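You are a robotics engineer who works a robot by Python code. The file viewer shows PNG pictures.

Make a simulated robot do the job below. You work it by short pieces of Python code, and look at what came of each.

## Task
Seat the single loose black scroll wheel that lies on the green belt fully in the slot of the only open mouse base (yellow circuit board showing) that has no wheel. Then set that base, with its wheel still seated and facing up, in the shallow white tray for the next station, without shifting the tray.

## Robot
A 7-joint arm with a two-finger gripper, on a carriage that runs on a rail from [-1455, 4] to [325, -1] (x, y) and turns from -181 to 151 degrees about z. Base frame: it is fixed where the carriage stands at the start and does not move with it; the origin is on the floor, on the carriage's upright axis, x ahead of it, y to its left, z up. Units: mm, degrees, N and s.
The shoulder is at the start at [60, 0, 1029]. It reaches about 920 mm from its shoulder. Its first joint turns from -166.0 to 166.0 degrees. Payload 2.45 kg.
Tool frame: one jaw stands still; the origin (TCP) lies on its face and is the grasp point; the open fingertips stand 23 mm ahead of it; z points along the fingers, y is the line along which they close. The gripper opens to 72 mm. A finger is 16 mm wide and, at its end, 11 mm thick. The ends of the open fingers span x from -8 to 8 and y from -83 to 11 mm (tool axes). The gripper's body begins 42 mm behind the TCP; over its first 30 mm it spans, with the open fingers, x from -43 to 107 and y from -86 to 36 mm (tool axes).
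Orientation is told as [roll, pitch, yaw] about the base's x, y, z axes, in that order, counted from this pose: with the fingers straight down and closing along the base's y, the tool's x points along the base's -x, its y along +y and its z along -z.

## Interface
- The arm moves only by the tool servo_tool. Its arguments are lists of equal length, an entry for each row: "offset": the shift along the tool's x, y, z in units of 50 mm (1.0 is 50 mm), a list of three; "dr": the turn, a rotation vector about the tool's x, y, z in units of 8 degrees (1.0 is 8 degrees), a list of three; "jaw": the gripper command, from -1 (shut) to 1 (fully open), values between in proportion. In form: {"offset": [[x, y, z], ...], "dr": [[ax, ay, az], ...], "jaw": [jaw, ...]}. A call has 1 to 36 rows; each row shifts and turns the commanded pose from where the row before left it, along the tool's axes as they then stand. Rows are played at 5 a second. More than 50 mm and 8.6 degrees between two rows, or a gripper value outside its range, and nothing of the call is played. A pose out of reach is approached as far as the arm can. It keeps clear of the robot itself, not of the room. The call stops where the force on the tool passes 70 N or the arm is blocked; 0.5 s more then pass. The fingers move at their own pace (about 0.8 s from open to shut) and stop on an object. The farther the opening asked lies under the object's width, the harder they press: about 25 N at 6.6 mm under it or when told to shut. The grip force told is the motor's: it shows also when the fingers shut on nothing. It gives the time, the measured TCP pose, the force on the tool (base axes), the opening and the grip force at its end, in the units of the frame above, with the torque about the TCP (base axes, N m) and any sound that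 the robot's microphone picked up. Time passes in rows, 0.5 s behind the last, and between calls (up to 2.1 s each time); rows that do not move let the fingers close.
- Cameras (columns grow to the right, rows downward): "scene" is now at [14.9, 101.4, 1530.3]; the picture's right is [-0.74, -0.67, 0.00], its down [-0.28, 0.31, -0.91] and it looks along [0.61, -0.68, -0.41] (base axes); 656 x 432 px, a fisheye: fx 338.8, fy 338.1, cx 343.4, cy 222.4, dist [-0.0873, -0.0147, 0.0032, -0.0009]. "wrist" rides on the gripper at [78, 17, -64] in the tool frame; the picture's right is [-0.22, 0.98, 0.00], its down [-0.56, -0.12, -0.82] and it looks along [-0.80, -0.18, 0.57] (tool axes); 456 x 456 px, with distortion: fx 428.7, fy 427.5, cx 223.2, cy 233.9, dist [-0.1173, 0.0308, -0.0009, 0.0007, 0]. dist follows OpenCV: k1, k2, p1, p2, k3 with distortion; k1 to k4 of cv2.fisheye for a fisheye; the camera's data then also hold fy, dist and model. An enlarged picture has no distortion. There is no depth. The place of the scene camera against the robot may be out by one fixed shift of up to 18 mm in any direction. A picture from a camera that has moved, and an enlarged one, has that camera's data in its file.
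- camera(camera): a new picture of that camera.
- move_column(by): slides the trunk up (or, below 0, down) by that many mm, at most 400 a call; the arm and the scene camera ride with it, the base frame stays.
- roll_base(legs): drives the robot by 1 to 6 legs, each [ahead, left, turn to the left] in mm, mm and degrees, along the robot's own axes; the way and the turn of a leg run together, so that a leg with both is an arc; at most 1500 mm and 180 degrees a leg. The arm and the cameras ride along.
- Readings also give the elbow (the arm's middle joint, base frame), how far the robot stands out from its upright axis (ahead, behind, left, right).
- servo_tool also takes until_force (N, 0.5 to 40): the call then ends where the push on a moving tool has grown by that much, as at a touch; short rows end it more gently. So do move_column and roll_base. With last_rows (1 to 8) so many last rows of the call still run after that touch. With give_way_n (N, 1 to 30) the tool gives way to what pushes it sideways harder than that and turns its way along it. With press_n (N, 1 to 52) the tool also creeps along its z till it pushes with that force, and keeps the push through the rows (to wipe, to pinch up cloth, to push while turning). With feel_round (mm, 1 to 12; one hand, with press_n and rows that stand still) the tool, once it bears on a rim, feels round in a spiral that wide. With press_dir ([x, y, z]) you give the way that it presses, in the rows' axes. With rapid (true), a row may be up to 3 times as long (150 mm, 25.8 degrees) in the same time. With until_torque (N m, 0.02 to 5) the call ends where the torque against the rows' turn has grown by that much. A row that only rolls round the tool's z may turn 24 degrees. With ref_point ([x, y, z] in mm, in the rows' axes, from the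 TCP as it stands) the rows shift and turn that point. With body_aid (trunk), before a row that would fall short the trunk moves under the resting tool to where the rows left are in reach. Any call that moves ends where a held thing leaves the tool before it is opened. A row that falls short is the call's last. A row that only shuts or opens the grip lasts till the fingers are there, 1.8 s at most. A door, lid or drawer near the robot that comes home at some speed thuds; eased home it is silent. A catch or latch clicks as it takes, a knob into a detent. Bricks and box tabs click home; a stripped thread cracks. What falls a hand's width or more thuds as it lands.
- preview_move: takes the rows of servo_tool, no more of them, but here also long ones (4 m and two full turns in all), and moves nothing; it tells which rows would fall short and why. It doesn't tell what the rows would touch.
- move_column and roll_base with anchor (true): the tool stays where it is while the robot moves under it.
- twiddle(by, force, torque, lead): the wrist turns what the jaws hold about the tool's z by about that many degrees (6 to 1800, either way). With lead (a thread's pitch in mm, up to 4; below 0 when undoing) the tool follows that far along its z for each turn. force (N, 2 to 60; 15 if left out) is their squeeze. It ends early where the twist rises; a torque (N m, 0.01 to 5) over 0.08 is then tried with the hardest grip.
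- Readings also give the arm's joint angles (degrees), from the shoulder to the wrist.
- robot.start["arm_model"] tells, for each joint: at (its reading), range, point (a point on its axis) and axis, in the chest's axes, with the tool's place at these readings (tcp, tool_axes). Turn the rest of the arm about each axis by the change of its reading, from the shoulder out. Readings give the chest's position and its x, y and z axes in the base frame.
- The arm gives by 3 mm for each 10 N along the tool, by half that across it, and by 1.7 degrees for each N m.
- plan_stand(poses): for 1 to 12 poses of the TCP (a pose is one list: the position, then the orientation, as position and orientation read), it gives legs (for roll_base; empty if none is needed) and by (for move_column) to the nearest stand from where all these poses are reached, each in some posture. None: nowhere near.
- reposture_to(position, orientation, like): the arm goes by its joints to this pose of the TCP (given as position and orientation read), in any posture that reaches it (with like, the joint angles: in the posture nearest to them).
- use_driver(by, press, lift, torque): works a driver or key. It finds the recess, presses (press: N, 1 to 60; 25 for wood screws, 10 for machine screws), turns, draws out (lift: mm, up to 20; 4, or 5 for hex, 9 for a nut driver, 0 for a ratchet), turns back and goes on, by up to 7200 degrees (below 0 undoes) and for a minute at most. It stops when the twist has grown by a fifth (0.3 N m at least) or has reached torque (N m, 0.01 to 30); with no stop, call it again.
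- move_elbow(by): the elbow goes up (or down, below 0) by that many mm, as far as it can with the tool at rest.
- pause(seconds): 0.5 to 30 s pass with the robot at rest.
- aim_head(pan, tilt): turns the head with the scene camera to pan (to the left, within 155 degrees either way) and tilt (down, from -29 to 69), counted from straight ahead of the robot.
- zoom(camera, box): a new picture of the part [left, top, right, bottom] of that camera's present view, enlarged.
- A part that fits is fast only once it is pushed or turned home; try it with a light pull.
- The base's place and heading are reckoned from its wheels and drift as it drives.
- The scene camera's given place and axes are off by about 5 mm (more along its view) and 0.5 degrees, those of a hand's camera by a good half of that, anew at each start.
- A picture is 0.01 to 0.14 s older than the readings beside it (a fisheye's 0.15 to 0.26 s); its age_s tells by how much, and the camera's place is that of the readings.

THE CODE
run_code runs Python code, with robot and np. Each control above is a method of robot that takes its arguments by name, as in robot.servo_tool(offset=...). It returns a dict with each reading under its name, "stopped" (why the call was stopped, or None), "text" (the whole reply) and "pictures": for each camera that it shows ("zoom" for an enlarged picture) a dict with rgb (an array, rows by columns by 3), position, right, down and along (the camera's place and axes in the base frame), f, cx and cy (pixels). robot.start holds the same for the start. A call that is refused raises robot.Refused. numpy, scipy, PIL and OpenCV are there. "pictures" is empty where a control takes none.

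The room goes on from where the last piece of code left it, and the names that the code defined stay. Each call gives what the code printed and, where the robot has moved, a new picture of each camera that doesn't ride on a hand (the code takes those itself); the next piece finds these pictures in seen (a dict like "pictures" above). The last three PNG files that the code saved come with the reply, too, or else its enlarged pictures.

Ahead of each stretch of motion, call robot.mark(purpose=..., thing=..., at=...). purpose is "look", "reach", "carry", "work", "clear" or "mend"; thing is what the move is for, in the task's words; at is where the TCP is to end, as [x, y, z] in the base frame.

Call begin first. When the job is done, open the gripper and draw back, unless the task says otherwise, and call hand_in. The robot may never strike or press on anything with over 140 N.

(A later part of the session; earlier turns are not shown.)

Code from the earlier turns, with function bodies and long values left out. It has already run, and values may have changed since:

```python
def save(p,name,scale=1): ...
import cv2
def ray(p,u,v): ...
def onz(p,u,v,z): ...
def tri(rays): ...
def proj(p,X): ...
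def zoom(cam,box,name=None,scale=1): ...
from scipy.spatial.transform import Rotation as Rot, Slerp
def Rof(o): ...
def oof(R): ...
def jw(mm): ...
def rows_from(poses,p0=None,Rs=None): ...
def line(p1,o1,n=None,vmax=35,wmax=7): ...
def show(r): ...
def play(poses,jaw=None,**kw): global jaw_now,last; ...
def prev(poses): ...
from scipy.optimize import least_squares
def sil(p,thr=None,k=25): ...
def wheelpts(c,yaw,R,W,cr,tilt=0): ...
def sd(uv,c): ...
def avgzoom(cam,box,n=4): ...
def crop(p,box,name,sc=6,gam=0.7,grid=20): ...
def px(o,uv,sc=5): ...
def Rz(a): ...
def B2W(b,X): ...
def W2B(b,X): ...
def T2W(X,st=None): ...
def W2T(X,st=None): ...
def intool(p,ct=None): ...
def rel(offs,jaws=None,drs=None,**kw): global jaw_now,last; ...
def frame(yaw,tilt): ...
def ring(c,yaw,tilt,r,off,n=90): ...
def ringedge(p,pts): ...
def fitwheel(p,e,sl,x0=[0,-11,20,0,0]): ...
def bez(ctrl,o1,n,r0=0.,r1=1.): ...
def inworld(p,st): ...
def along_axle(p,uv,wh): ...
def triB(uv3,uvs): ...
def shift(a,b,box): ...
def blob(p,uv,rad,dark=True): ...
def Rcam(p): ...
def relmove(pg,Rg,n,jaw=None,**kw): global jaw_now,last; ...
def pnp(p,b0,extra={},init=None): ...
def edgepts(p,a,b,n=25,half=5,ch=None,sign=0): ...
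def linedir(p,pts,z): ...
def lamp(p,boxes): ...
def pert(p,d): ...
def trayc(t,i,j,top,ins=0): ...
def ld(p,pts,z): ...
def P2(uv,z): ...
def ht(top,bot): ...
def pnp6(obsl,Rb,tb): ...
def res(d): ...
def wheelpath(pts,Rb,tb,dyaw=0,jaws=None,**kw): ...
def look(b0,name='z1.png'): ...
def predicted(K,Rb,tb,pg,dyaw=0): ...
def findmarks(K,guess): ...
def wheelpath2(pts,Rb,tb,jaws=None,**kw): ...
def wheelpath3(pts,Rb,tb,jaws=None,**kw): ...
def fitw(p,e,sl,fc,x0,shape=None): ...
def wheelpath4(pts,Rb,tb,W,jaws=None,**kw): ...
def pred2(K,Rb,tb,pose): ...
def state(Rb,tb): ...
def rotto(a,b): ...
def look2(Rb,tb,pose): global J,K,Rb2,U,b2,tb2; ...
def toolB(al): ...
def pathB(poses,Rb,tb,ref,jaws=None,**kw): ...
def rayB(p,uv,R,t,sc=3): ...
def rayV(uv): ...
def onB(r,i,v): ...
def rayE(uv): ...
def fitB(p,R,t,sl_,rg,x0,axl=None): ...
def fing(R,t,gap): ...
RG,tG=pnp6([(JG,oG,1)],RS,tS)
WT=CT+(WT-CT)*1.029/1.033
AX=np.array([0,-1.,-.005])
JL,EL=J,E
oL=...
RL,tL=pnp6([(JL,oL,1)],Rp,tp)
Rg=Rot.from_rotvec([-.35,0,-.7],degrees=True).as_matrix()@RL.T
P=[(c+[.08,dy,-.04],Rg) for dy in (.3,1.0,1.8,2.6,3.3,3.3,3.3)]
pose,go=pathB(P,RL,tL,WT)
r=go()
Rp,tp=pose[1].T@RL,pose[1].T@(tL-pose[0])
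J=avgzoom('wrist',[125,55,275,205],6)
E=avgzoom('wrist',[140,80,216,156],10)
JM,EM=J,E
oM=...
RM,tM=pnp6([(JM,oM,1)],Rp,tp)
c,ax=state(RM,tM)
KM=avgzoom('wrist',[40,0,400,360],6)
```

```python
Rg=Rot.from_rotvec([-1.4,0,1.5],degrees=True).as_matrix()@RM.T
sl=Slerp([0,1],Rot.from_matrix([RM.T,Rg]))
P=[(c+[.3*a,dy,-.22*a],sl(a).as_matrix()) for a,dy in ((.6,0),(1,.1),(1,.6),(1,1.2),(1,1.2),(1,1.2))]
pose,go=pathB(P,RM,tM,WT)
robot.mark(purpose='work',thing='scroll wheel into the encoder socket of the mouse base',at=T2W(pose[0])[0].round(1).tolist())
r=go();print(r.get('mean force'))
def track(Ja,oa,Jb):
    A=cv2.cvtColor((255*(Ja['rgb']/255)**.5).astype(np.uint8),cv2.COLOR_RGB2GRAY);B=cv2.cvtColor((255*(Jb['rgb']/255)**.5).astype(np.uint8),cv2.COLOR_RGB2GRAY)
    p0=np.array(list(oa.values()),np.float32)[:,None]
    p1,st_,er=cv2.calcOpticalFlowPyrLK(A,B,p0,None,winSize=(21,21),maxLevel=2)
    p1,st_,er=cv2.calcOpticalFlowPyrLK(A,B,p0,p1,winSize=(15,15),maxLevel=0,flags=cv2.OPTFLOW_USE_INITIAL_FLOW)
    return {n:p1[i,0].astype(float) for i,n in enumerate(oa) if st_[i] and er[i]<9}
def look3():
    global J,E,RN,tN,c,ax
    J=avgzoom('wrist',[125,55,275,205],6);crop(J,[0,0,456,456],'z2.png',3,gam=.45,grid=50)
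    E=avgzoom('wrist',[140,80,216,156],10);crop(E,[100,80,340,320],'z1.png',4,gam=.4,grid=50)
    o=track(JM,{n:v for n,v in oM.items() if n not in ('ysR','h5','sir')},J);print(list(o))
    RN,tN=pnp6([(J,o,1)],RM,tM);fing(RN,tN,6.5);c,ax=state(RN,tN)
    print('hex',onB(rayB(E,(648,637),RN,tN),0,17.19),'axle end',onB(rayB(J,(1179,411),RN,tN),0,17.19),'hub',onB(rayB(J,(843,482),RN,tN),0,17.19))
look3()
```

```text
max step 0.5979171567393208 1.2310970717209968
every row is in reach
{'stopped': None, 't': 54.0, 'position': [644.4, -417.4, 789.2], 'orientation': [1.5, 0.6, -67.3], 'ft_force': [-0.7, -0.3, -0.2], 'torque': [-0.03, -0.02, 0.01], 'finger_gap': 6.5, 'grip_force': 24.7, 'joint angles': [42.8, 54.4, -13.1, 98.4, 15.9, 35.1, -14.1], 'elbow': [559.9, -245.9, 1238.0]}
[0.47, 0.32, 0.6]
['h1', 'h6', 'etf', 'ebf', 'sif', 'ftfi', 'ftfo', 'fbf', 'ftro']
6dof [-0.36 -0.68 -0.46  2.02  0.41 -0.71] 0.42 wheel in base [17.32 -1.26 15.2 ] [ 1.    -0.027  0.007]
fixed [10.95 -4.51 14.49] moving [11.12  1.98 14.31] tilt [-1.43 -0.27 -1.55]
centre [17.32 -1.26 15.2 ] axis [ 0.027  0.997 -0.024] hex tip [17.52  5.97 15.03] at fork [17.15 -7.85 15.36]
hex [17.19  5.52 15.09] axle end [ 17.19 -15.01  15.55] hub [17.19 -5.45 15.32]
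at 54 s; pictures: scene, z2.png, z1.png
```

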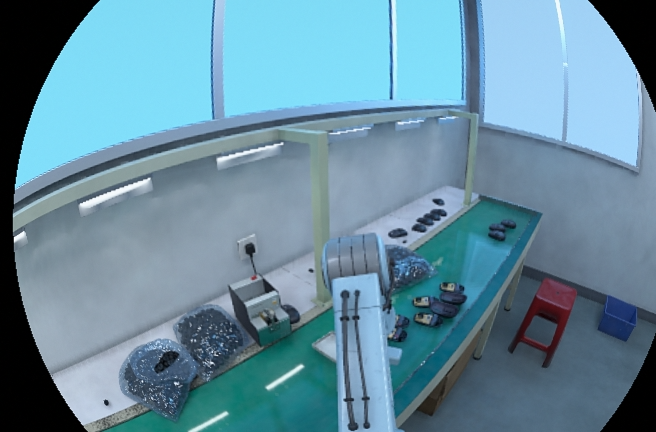

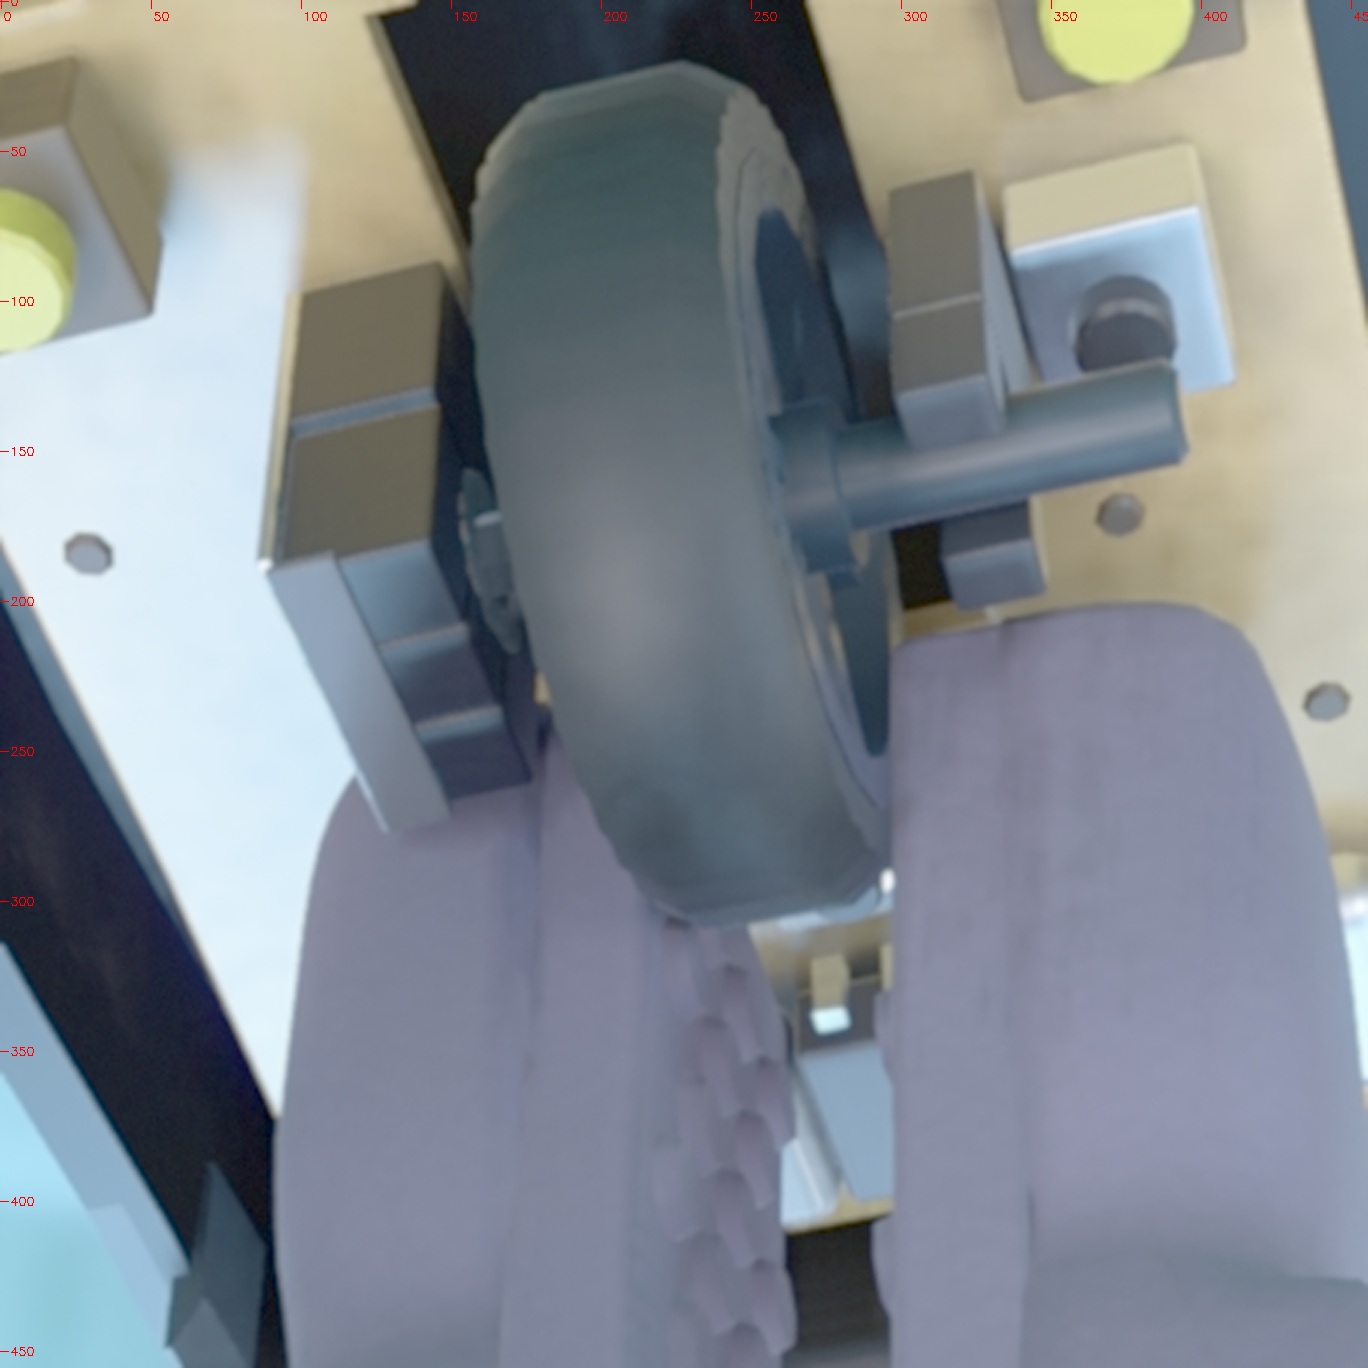

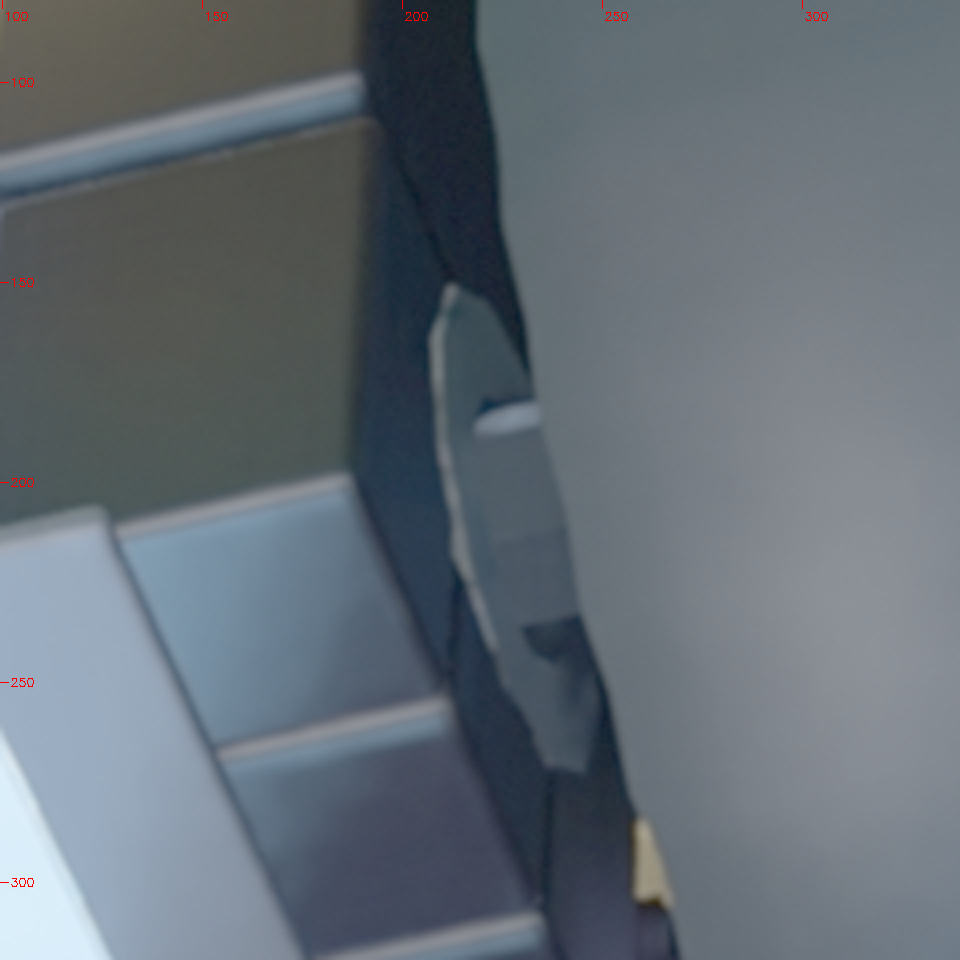

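```python
FK=WT-8.5*AX;f0=RN.T@(FK-tN)
P=[(f0+[dx,dy,dz],Rot.from_rotvec([a,0,yw],degrees=True).as_matrix()@RN.T) for dx,dy,dz,a,yw in ((.25,0,-.2,.2,1.0),(.3,.4,-.3,.4,1.4),(.3,.9,-.3,.6,1.5),(.3,1.4,-.3,.75,1.6),(.3,1.9,-.3,.9,1.7),(.3,2.4,-.3,1.05,1.8),(.3,2.9,-.3,1.2,1.9),(.3,2.9,-.3,1.2,1.9),(.3,2.9,-.3,1.2,1.9))]
pose,go=pathB(P,RN,tN,FK)
robot.mark(purpose='work',thing='scroll wheel into the encoder socket of the mouse base',at=T2W(pose[0])[0].round(1).tolist())
r=go();print(r['text'])
look3()
```

```text
max step 0.699847034807774 1.0197914287714416
every row is in reach
{'stopped': None, 't': 55.9, 'position': [644.0, -417.9, 789.8], 'orientation': [0.7, 0.2, -65.5], 'ft_force': [-0.5, 0.5, -1.7], 'torque': [0.02, 0.02, -0.01], 'finger_gap': 6.5, 'grip_force': 24.3, 'joint angles': [42.3, 54.4, -13.6, 98.6, 14.9, 34.8, -14.7], 'elbow': [561.5, -242.9, 1235.1]}
t: 55.9
position: [644.0, -417.9, 789.8]
orientation: [0.7, 0.2, -65.5]
ft_force: [-0.5, 0.5, -1.7]
mean force: [0.43, -0.01, 0.23]
torque: [0.02, 0.02, -0.01]
finger_gap: 6.5
grip_force: 24.3
joint angles: [42.3, 54.4, -13.6, 98.6, 14.9, 34.8, -14.7]
elbow: [561.5, -242.9, 1235.1]
joints allow a turn about the tool's z of: [240.0, -210.0]
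trunk travel left (down, up): [-512.0, 78.0]
robot x, y, heading: [249.0, 0.9, -0.3]
stands out: [448.0, 1916.0, 218.0, 478.0]
chest position: [250.4, -0.4, 1029.3]
chest axes: [[1.0, -0.0015, -0.0001], [0.0015, 1.0, 0.0], [0.0001, 0.0, 1.0]]
head pan, tilt: [-48.0, 24.4]
['h6', 'etf', 'ebf', 'sif', 'ftfi', 'ftfo', 'fbf', 'ftro']
6dof [-0.07 -0.87 -0.34  0.87  0.13 -0.37] 0.37 wheel in base [17.1  -1.84 15.2 ] [ 1.    -0.033  0.002]
fixed [10.7  -5.04 14.46] moving [10.91  1.45 14.4 ] tilt [-0.3   0.06 -1.88]
centre [17.1  -1.84 15.2 ] axis [ 0.033  0.998 -0.004] hex tip [17.33  5.39 15.17] at fork [16.9  -7.85 15.22]
hex [17.19  4.85 15.47] axle end [ 17.19 -15.63  15.67] hub [17.19 -6.11 15.56]
at 56 s; pictures: scene, z2.png, z1.png
```

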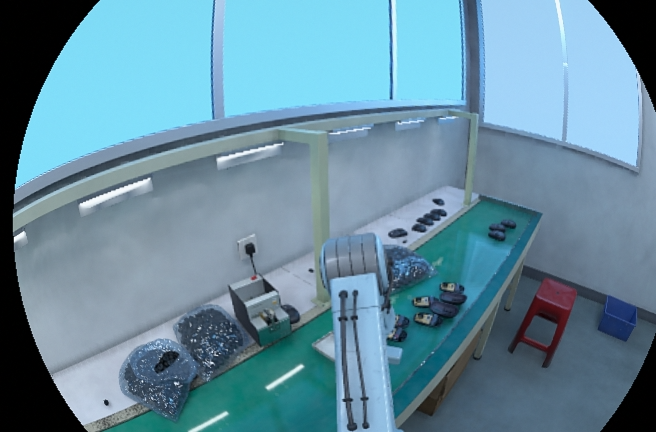

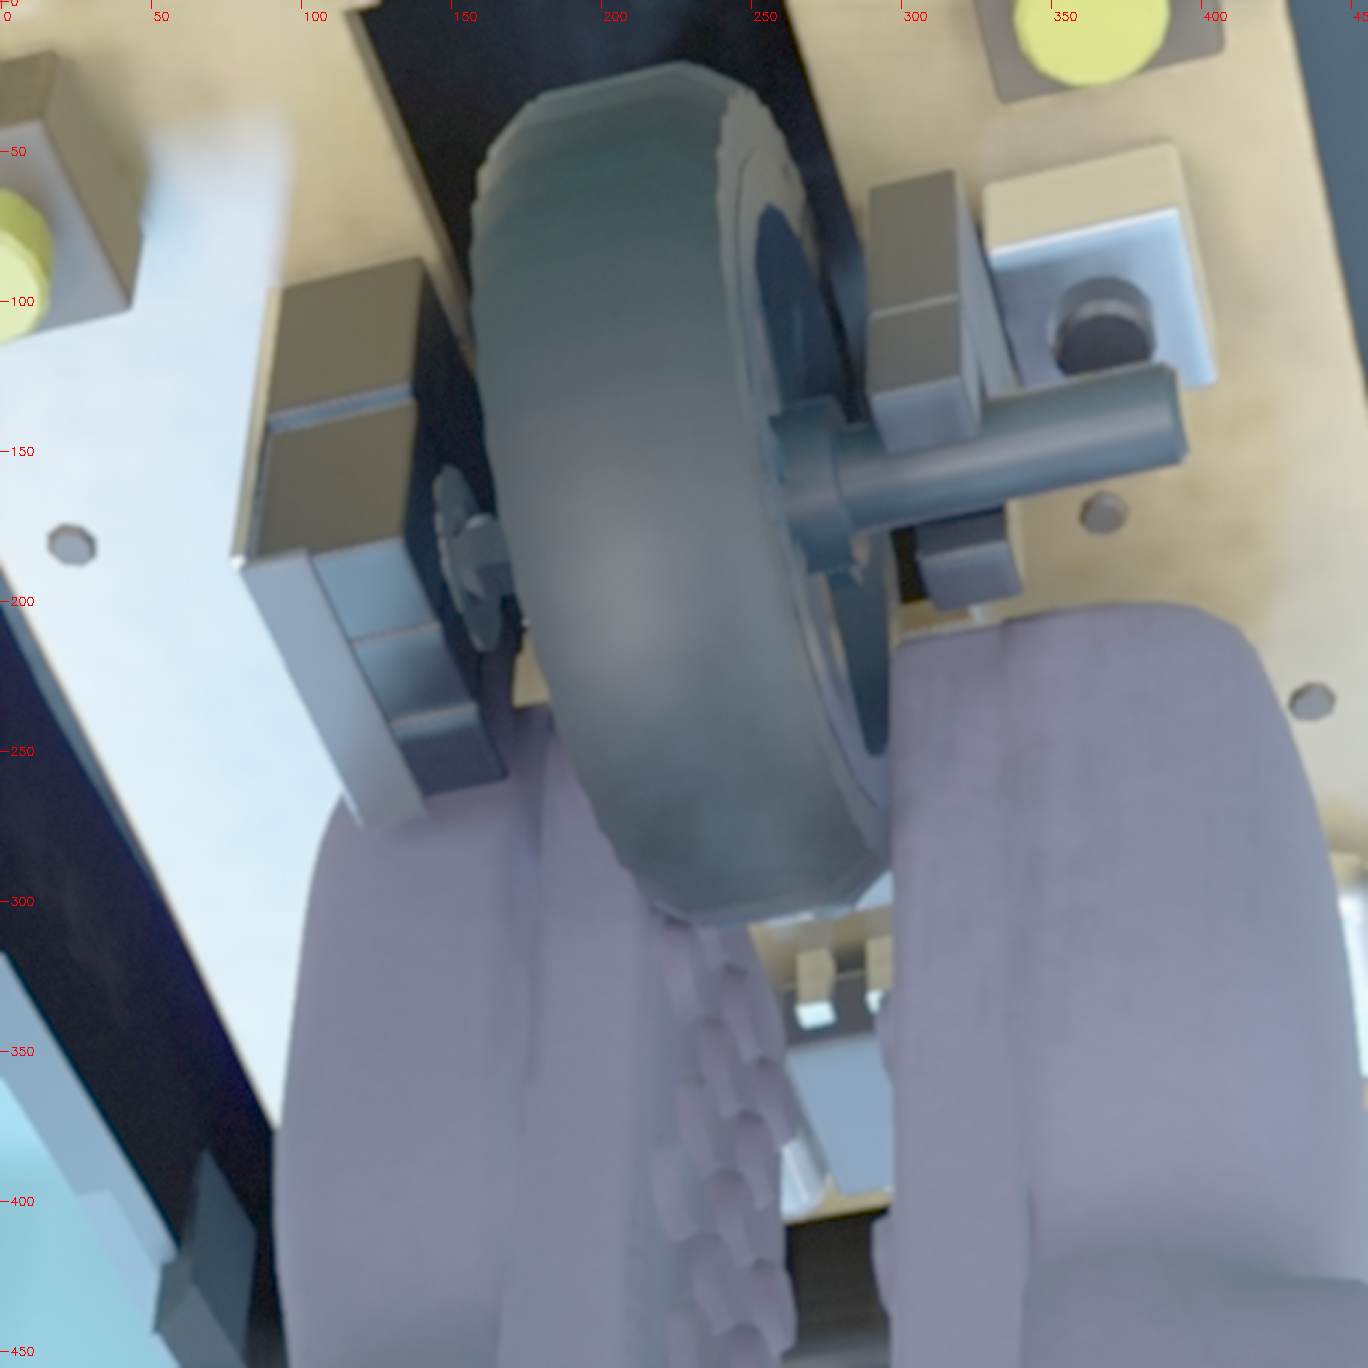

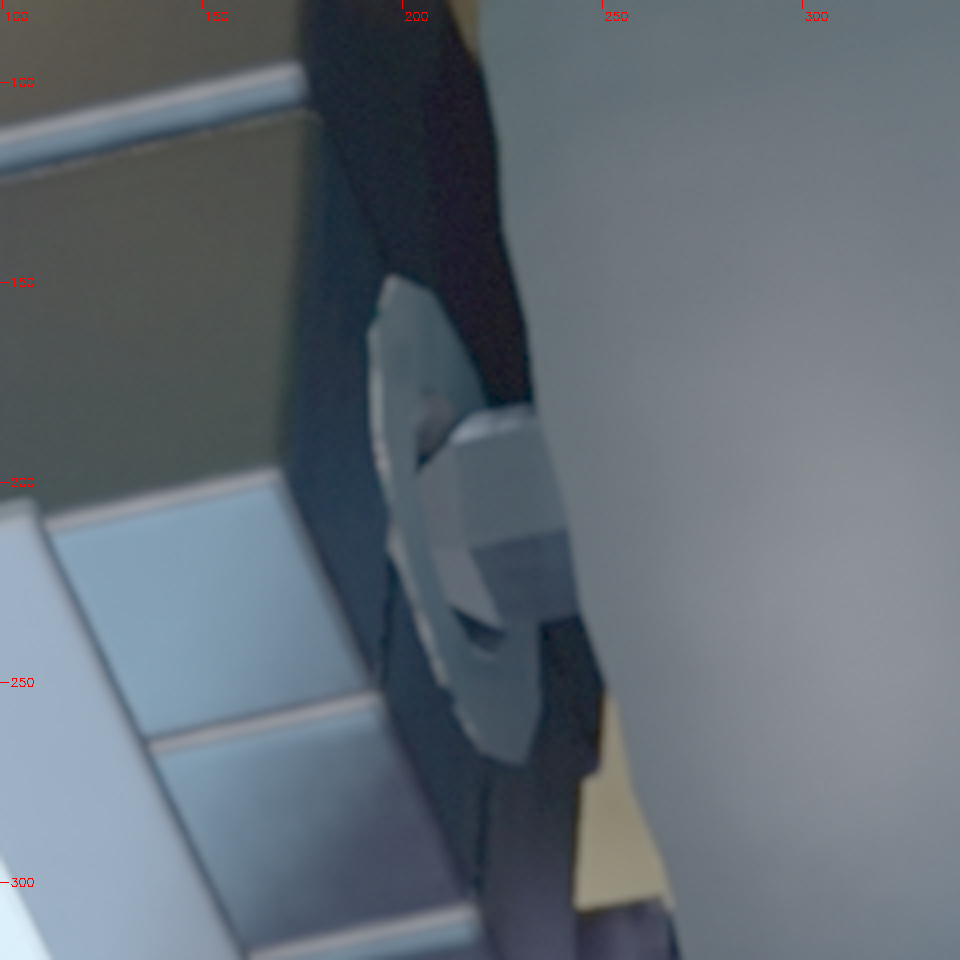

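```python
JO,EO,RO,tO=J,E,RN,tN
Z1=avgzoom('wrist',[165,60,265,160],10);crop(Z1,[0,0,456,456],'z1.png',3,gam=.4,grid=50)
Z2=avgzoom('wrist',[0,240,110,350],6);crop(Z2,[0,0,456,456],'z2.png',2,gam=.8,grid=50)
Z3=avgzoom('scene',[330,395,366,431],4);crop(Z3,[0,0,656,656],'z3.png',1,gam=.8,grid=50)
```

```text
at 56 s; pictures: z1.png, z2.png, z3.png
```

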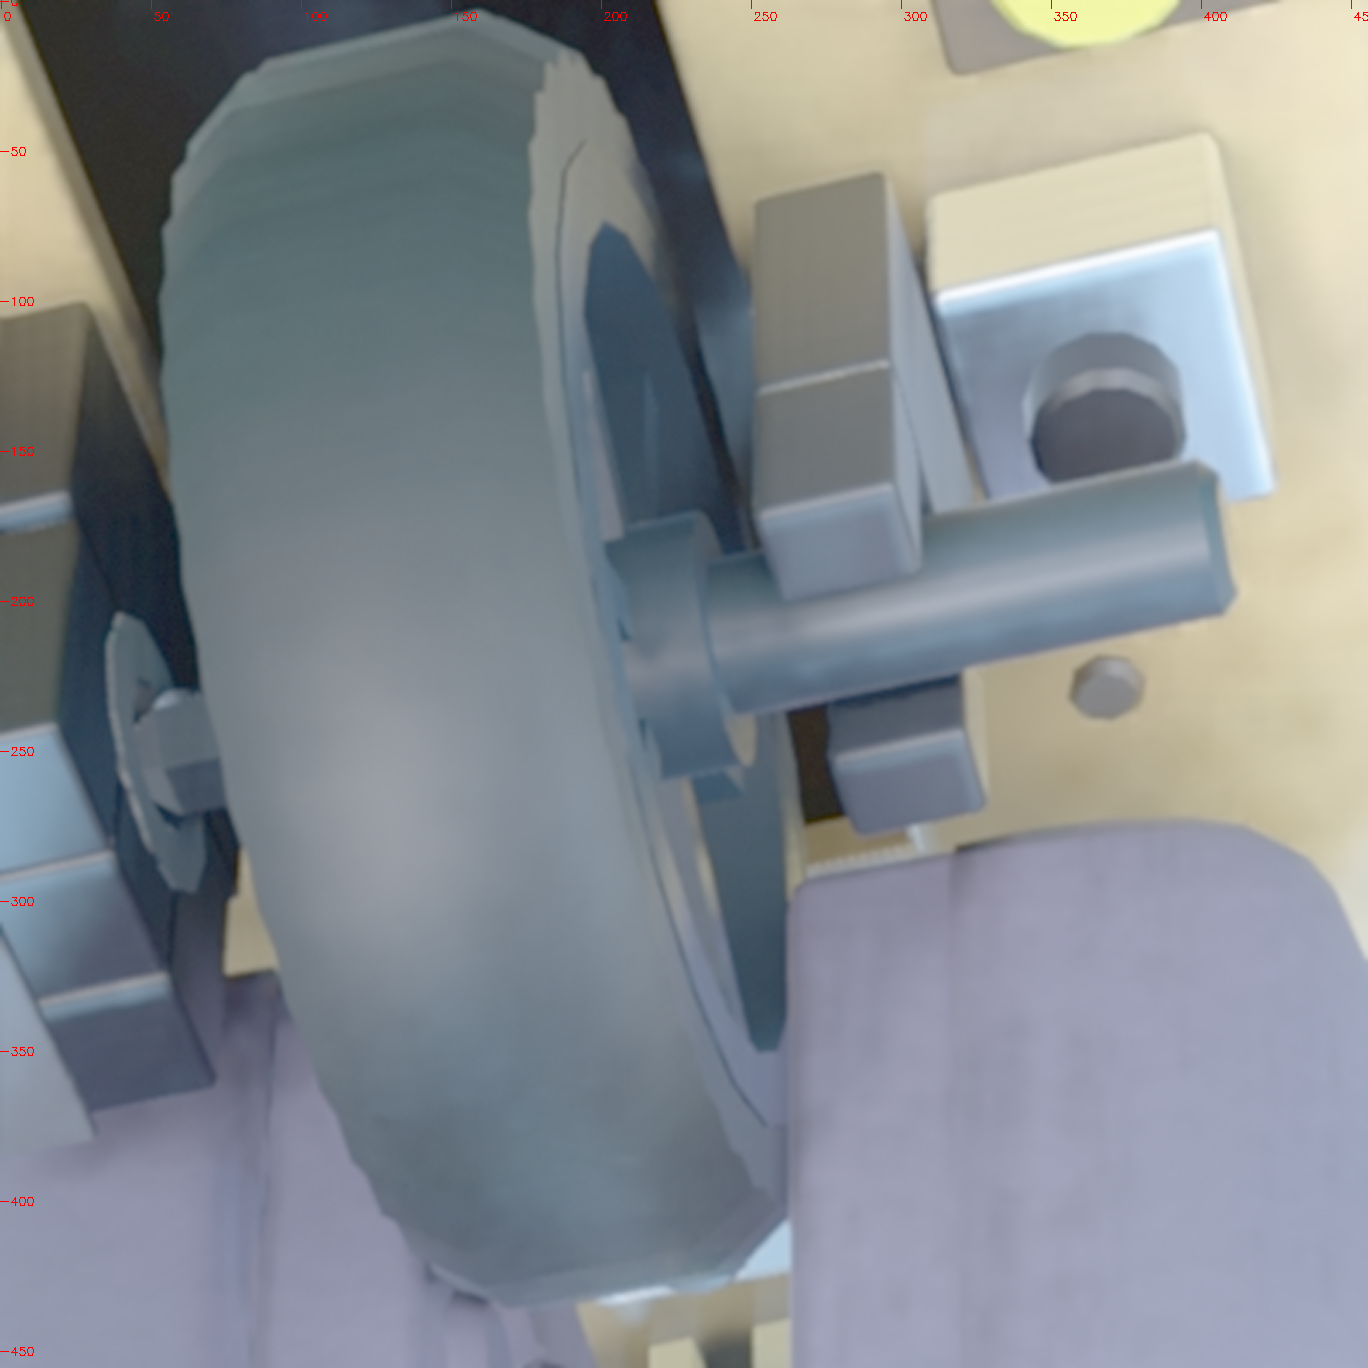

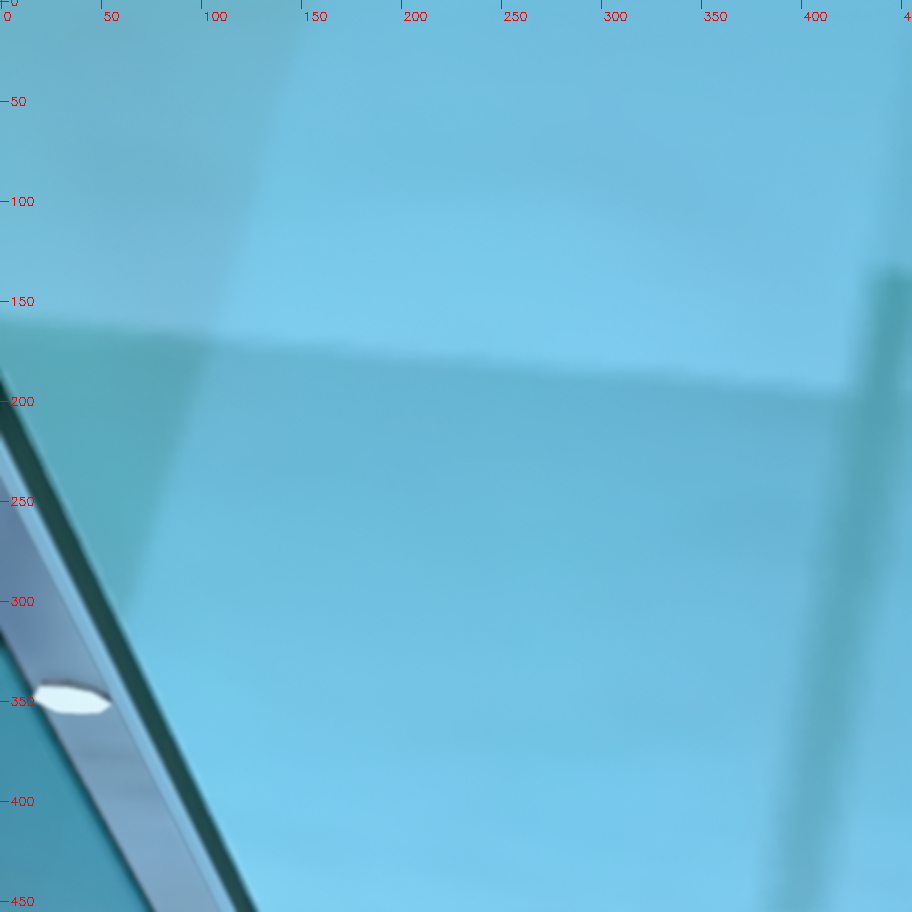

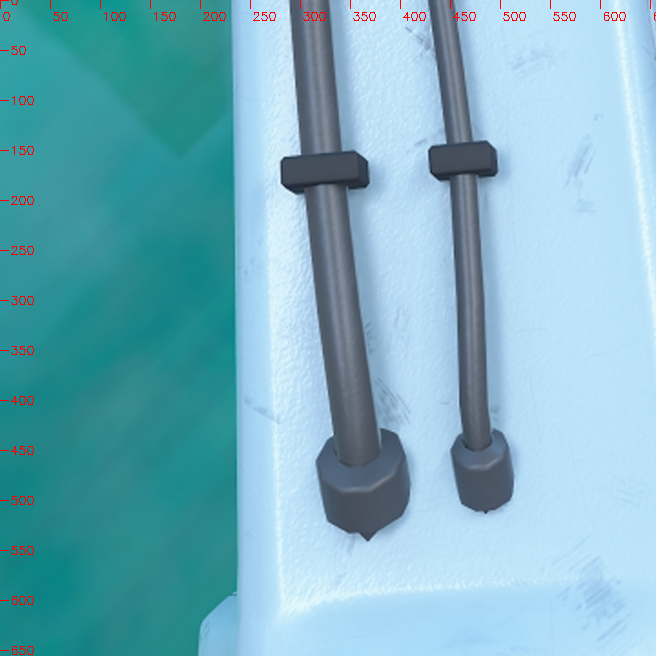

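```python
A_=lambda L:np.array(L)/3-.5
inn=A_([(607,222),(592,245),(585,310),(628,240),(660,295),(690,380),(786,730),(793,820),(787,1010),(778,1048),(758,1051)])
out=A_([(583,141),(566,172),(558,240),(558,330),(570,450),(645,830),(690,985),(735,1085),(767,1125)])
sil_=A_([(480,9),(265,59),(187,147),(163,235),(160,300),(168,480),(185,590),(280,990),(355,1160),(385,1213),(512,1307),(735,1272),(580,48),(603,80),(625,118)])
axl=A_([(935,513),(1190,461),(745,715),(1215,614)]);hub=A_([(620,530),(695,511),(668,779),(742,767)]);hx=A_([(195,690),(190,813),(222,807)])
def res(x):
    q=intool(Z1);c_,y_,t_=x[:3],x[3],x[4]
    R_=lambda r,o:ring(c_,y_,t_,r,o)
    return np.r_[sd(proj(q,R_(x[5],-x[6])),inn),sd(proj(q,R_(9.02,-x[6])),out),sd(proj(q,np.r_[R_(11.89,x[7]),R_(11.89,-x[7]),R_(x[8],x[6]),R_(x[8],-x[6])]),sil_),
      sd(proj(q,np.r_[R_(x[9],0),R_(x[9],-14)]),axl),sd(proj(q,np.r_[R_(x[10],0),R_(x[10],-8)]),hub),sd(proj(q,np.r_[R_(x[11],0),R_(x[11],9)]),hx)]
g=least_squares(res,[14.3,-3.3,22.2,-90,0,7.5,3.35,2,10.6,1.5,2.5,1.3],loss='soft_l1');print(g.x.round(2),np.abs(g.fun).mean());print(g.fun.round(1))
WT=g.x[:3];AX=frame(g.x[3],g.x[4])[0];print(AX)
oO={n:px((0,0),uv,3) for n,uv in dict(h1=(72,544),h6=(1104,513),h5=(1312,701),etf=(229,559),ebf=(268,290),sif=(404,538),sir=(509,777),ftfi=(867,396),ftfo=(960,379),fbf=(868,188),ftro=(1023,594),ysR=(1091,26),sfL=(345,11)).items()}
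RO,tO=pnp6([(JO,oO,1)],RO,tO)
for R_,t_ in ((RG,tG),(RL,tL),(RM,tM),(RO,tO)): c,ax=state(R_,t_)
o_,d_=ray(intool(Z1),*px((0,0),(143,757),3));print(least_squares(lambda t:np.cross(WT+AX*t[0]-o_,d_),[7]).x)
o_,d_=ray(intool(Z1),*px((0,0),(1226,535),3));print(least_squares(lambda t:np.cross(WT+AX*t[0]-o_,d_),[7]).x)
```

```text
[ 14.27  -2.97  22.06 -91.73  -0.09   7.57   3.35   1.35  10.64   1.39
   2.31   1.1 ] 0.6319865039431238
[ 0.4 -1.2 -1.6 -0.4  0.  -0.6  4.2  2.6 -1.   0.4  0.4 -0.  -0.4 -0.4
  0.3  0.1 -0.1  0.8  0.4  0.   0.2  0.2  0.5  0.3 -0.1  0.4 -0.2  0.6
 -1.2 -1.1  0.4 -1.5  0.6 -1.2 -1.2  0.4 -0.5  0.6 -0.4 -0.3  0.6 -0.7
  0.4 -0.2 -0.   0.2]
[-0.03024004 -0.99954153 -0.00150839]
6dof [-0.02 -0.09  0.23 -0.21 -0.37 -0.21] 0.92 wheel in base [17.2  -2.36 15.5 ] [ 1.    -0.029 -0.005]
centre [17.38 -2.46 14.38] axis [ 0.063  0.988 -0.144] hex tip [17.84  4.7  13.34] at fork [17.04 -7.85 15.16]
centre [17.52 -2.58 15.8 ] axis [-0.041  0.999  0.007] hex tip [17.22  4.66 15.84] at fork [17.74 -7.85 15.76]
centre [17.05 -1.75 15.66] axis [0.009 0.998 0.008] hex tip [17.12  5.48 15.72] at fork [17.   -7.85 15.62]
centre [17.2  -2.36 15.5 ] axis [-0.001  0.998 -0.004] hex tip [17.19  4.88 15.48] at fork [17.21 -7.85 15.52]
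[7.52587306]
[-13.48465166]
at 56 s; pictures: none, as the robot has not moved
```

```python
RN,tN=RO,tO;JM,oM,RM,tM=JO,{n:v for n,v in oO.items() if n!='sfL'},RO,tO
def trayshot(): return avgzoom('wrist',[345,205,425,285],4)
Ta=trayshot()
def handmove():
    global Ta
    Tb=trayshot();cc,sh=shift(Ta,Tb,[100,130,330,380]);
    o,d=ray(Tb,215,255);dep=(757-o[2])/d[2]*(d@np.array(Tb['along']))
    print('hand moved (picture right, down) mm',(-sh*dep/Tb['f']).round(2),cc);Ta=Tb
d=RN@np.array([0,1.,0])
robot.mark(purpose='work',thing='scroll wheel into the encoder socket of the mouse base',at=T2W(d*1.3)[0].round(1).tolist())
r=rel([d*.65,d*.65])
look3();handmove();crop(Ta,[0,0,456,456],'z3.png',1,gam=1,grid=50)
```

```text
{'stopped': None, 't': 56.8, 'position': [641.7, -418.5, 790.0], 'orientation': [0.7, 0.2, -65.5], 'ft_force': [-0.1, 0.5, 0.5], 'torque': [0.04, 0.0, -0.02], 'finger_gap': 6.5, 'grip_force': 23.8, 'joint angles': [42.5, 54.4, -13.5, 98.7, 14.9, 34.7, -14.9], 'elbow': [563.8, -248.0, 1235.7]}
['h1', 'h6', 'etf', 'ebf', 'sif', 'ftfi', 'ftfo', 'fbf', 'ftro']
6dof [ 0.09  0.99 -0.01  0.24  0.1   0.89] 0.85 wheel in base [17.09 -1.58 15.52] [ 0.999 -0.045 -0.003]
fixed [10.68 -4.26 14.63] moving [10.97  2.22 14.56] tilt [-0.33  0.32 -2.57]
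centre [17.09 -1.58 15.52] axis [ 0.014  0.998 -0.008] hex tip [17.2   5.66 15.46] at fork [17.   -7.85 15.57]
hex [17.19  5.6  15.46] axle end [ 17.19 -14.95  15.99] hub [17.19 -5.41 15.73]
hand moved (picture right, down) mm [-2.08  0.33] 0.995
at 57 s; pictures: scene, z2.png, z1.png, z3.png
```

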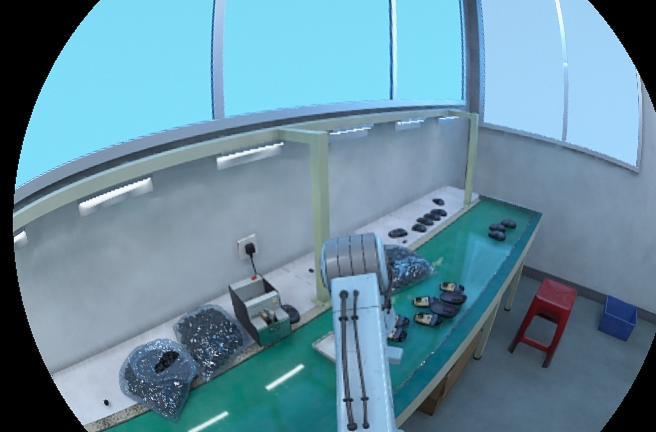

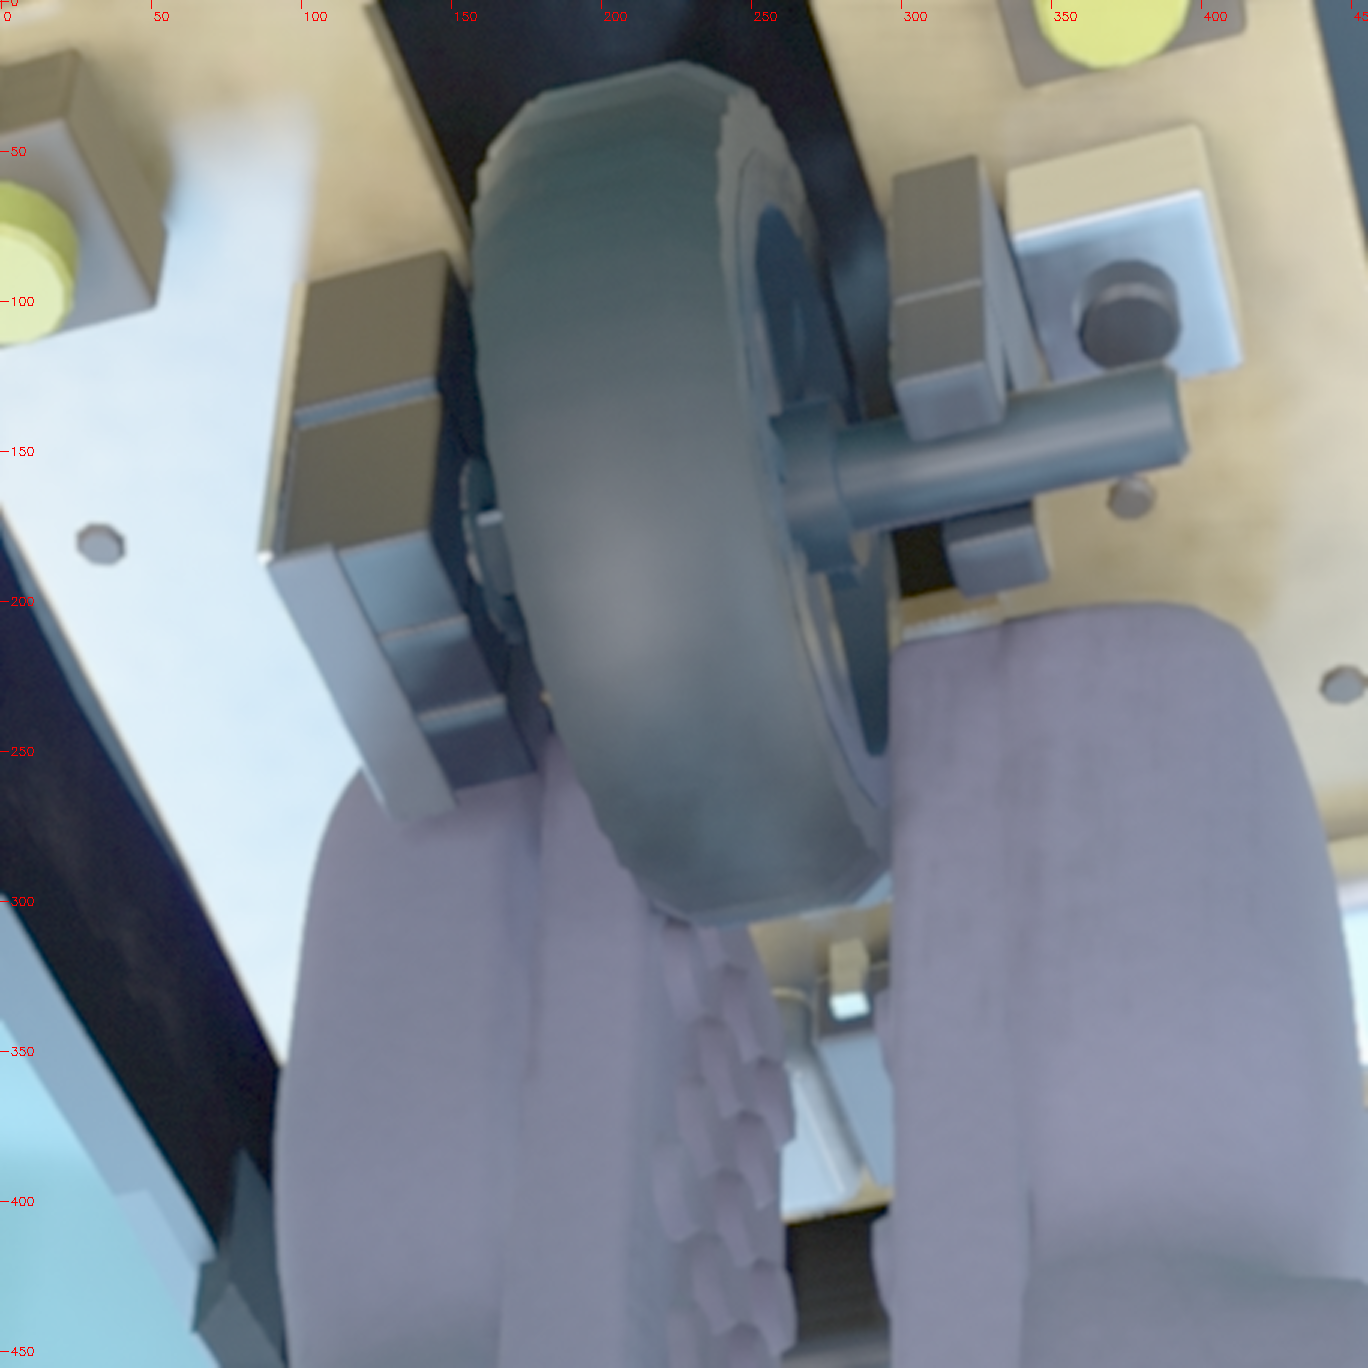

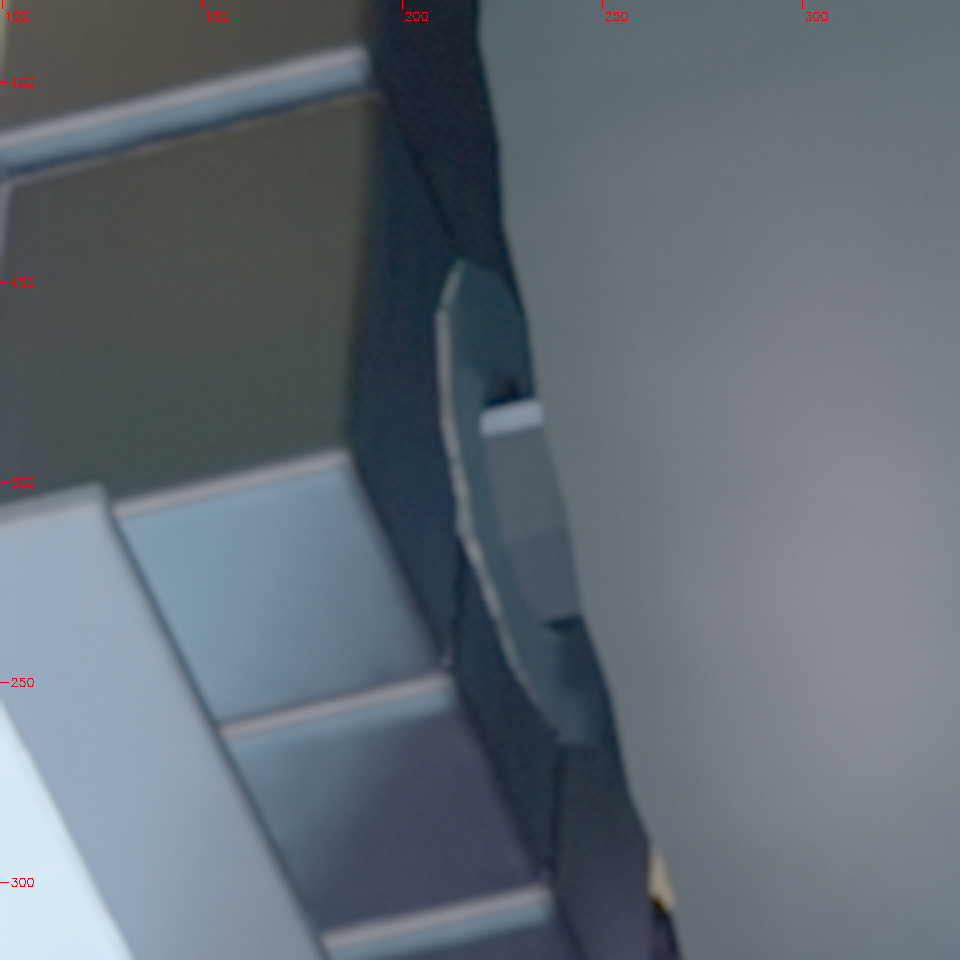

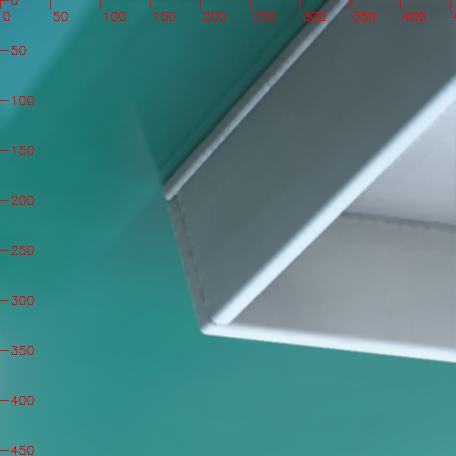

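```python
EDGE=np.array([8,0,23.]);e0=RN.T@(EDGE-tN)
P=[(e0+[dx,dy,dz],Rot.from_rotvec([.5*min(1,yw/2),0,yw],degrees=True).as_matrix()@RN.T) for dx,dy,dz,yw in ((0,.4,0,.4),(1.2,1.0,-.3,1.5),(2.8,1.6,-.7,2.5),(3.6,2.1,-.8,3.1),(3.9,2.5,-.8,3.4),(4.0,2.7,-.8,3.5))]
pose,go=pathB(P,RN,tN,EDGE,jaws=[jw(19)]*5+[jw(13.9)])
robot.mark(purpose='work',thing='scroll wheel and encoder of the mouse base',at=T2W(pose[0])[0].round(1).tolist())
r=go();print(r['text'])
J=avgzoom('wrist',[125,55,275,205],6);crop(J,[0,0,456,456],'z2.png',3,gam=.45,grid=50)
```

```text
max step 1.6985558931415314 1.1338130317940647
every row is in reach
{'stopped': None, 't': 58.0, 'position': [640.4, -415.0, 789.0], 'orientation': [-0.4, 0.5, -61.8], 'ft_force': [-1.2, -0.1, -0.3], 'torque': [0.0, 0.01, -0.01], 'finger_gap': 14.0, 'grip_force': 0.2, 'joint angles': [42.2, 54.3, -13.4, 99.3, 13.3, 34.1, -16.6], 'elbow': [565.9, -243.9, 1235.7]}
t: 58.0
position: [640.4, -415.0, 789.0]
orientation: [-0.4, 0.5, -61.8]
ft_force: [-1.2, -0.1, -0.3]
torque: [0.0, 0.01, -0.01]
finger_gap: 14.0
grip_force: 0.2
joint angles: [42.2, 54.3, -13.4, 99.3, 13.3, 34.1, -16.6]
elbow: [565.9, -243.9, 1235.7]
joints allow a turn about the tool's z of: [250.0, -210.0]
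trunk travel left (down, up): [-512.0, 78.0]
robot x, y, heading: [249.0, 0.9, -0.3]
stands out: [449.0, 1916.0, 218.0, 474.0]
chest position: [250.3, -0.4, 1029.3]
chest axes: [[1.0, -0.0015, 0.0], [0.0015, 1.0, 0.0], [0.0, 0.0, 1.0]]
head pan, tilt: [-48.0, 24.4]
at 58 s; pictures: scene, z2.png
```

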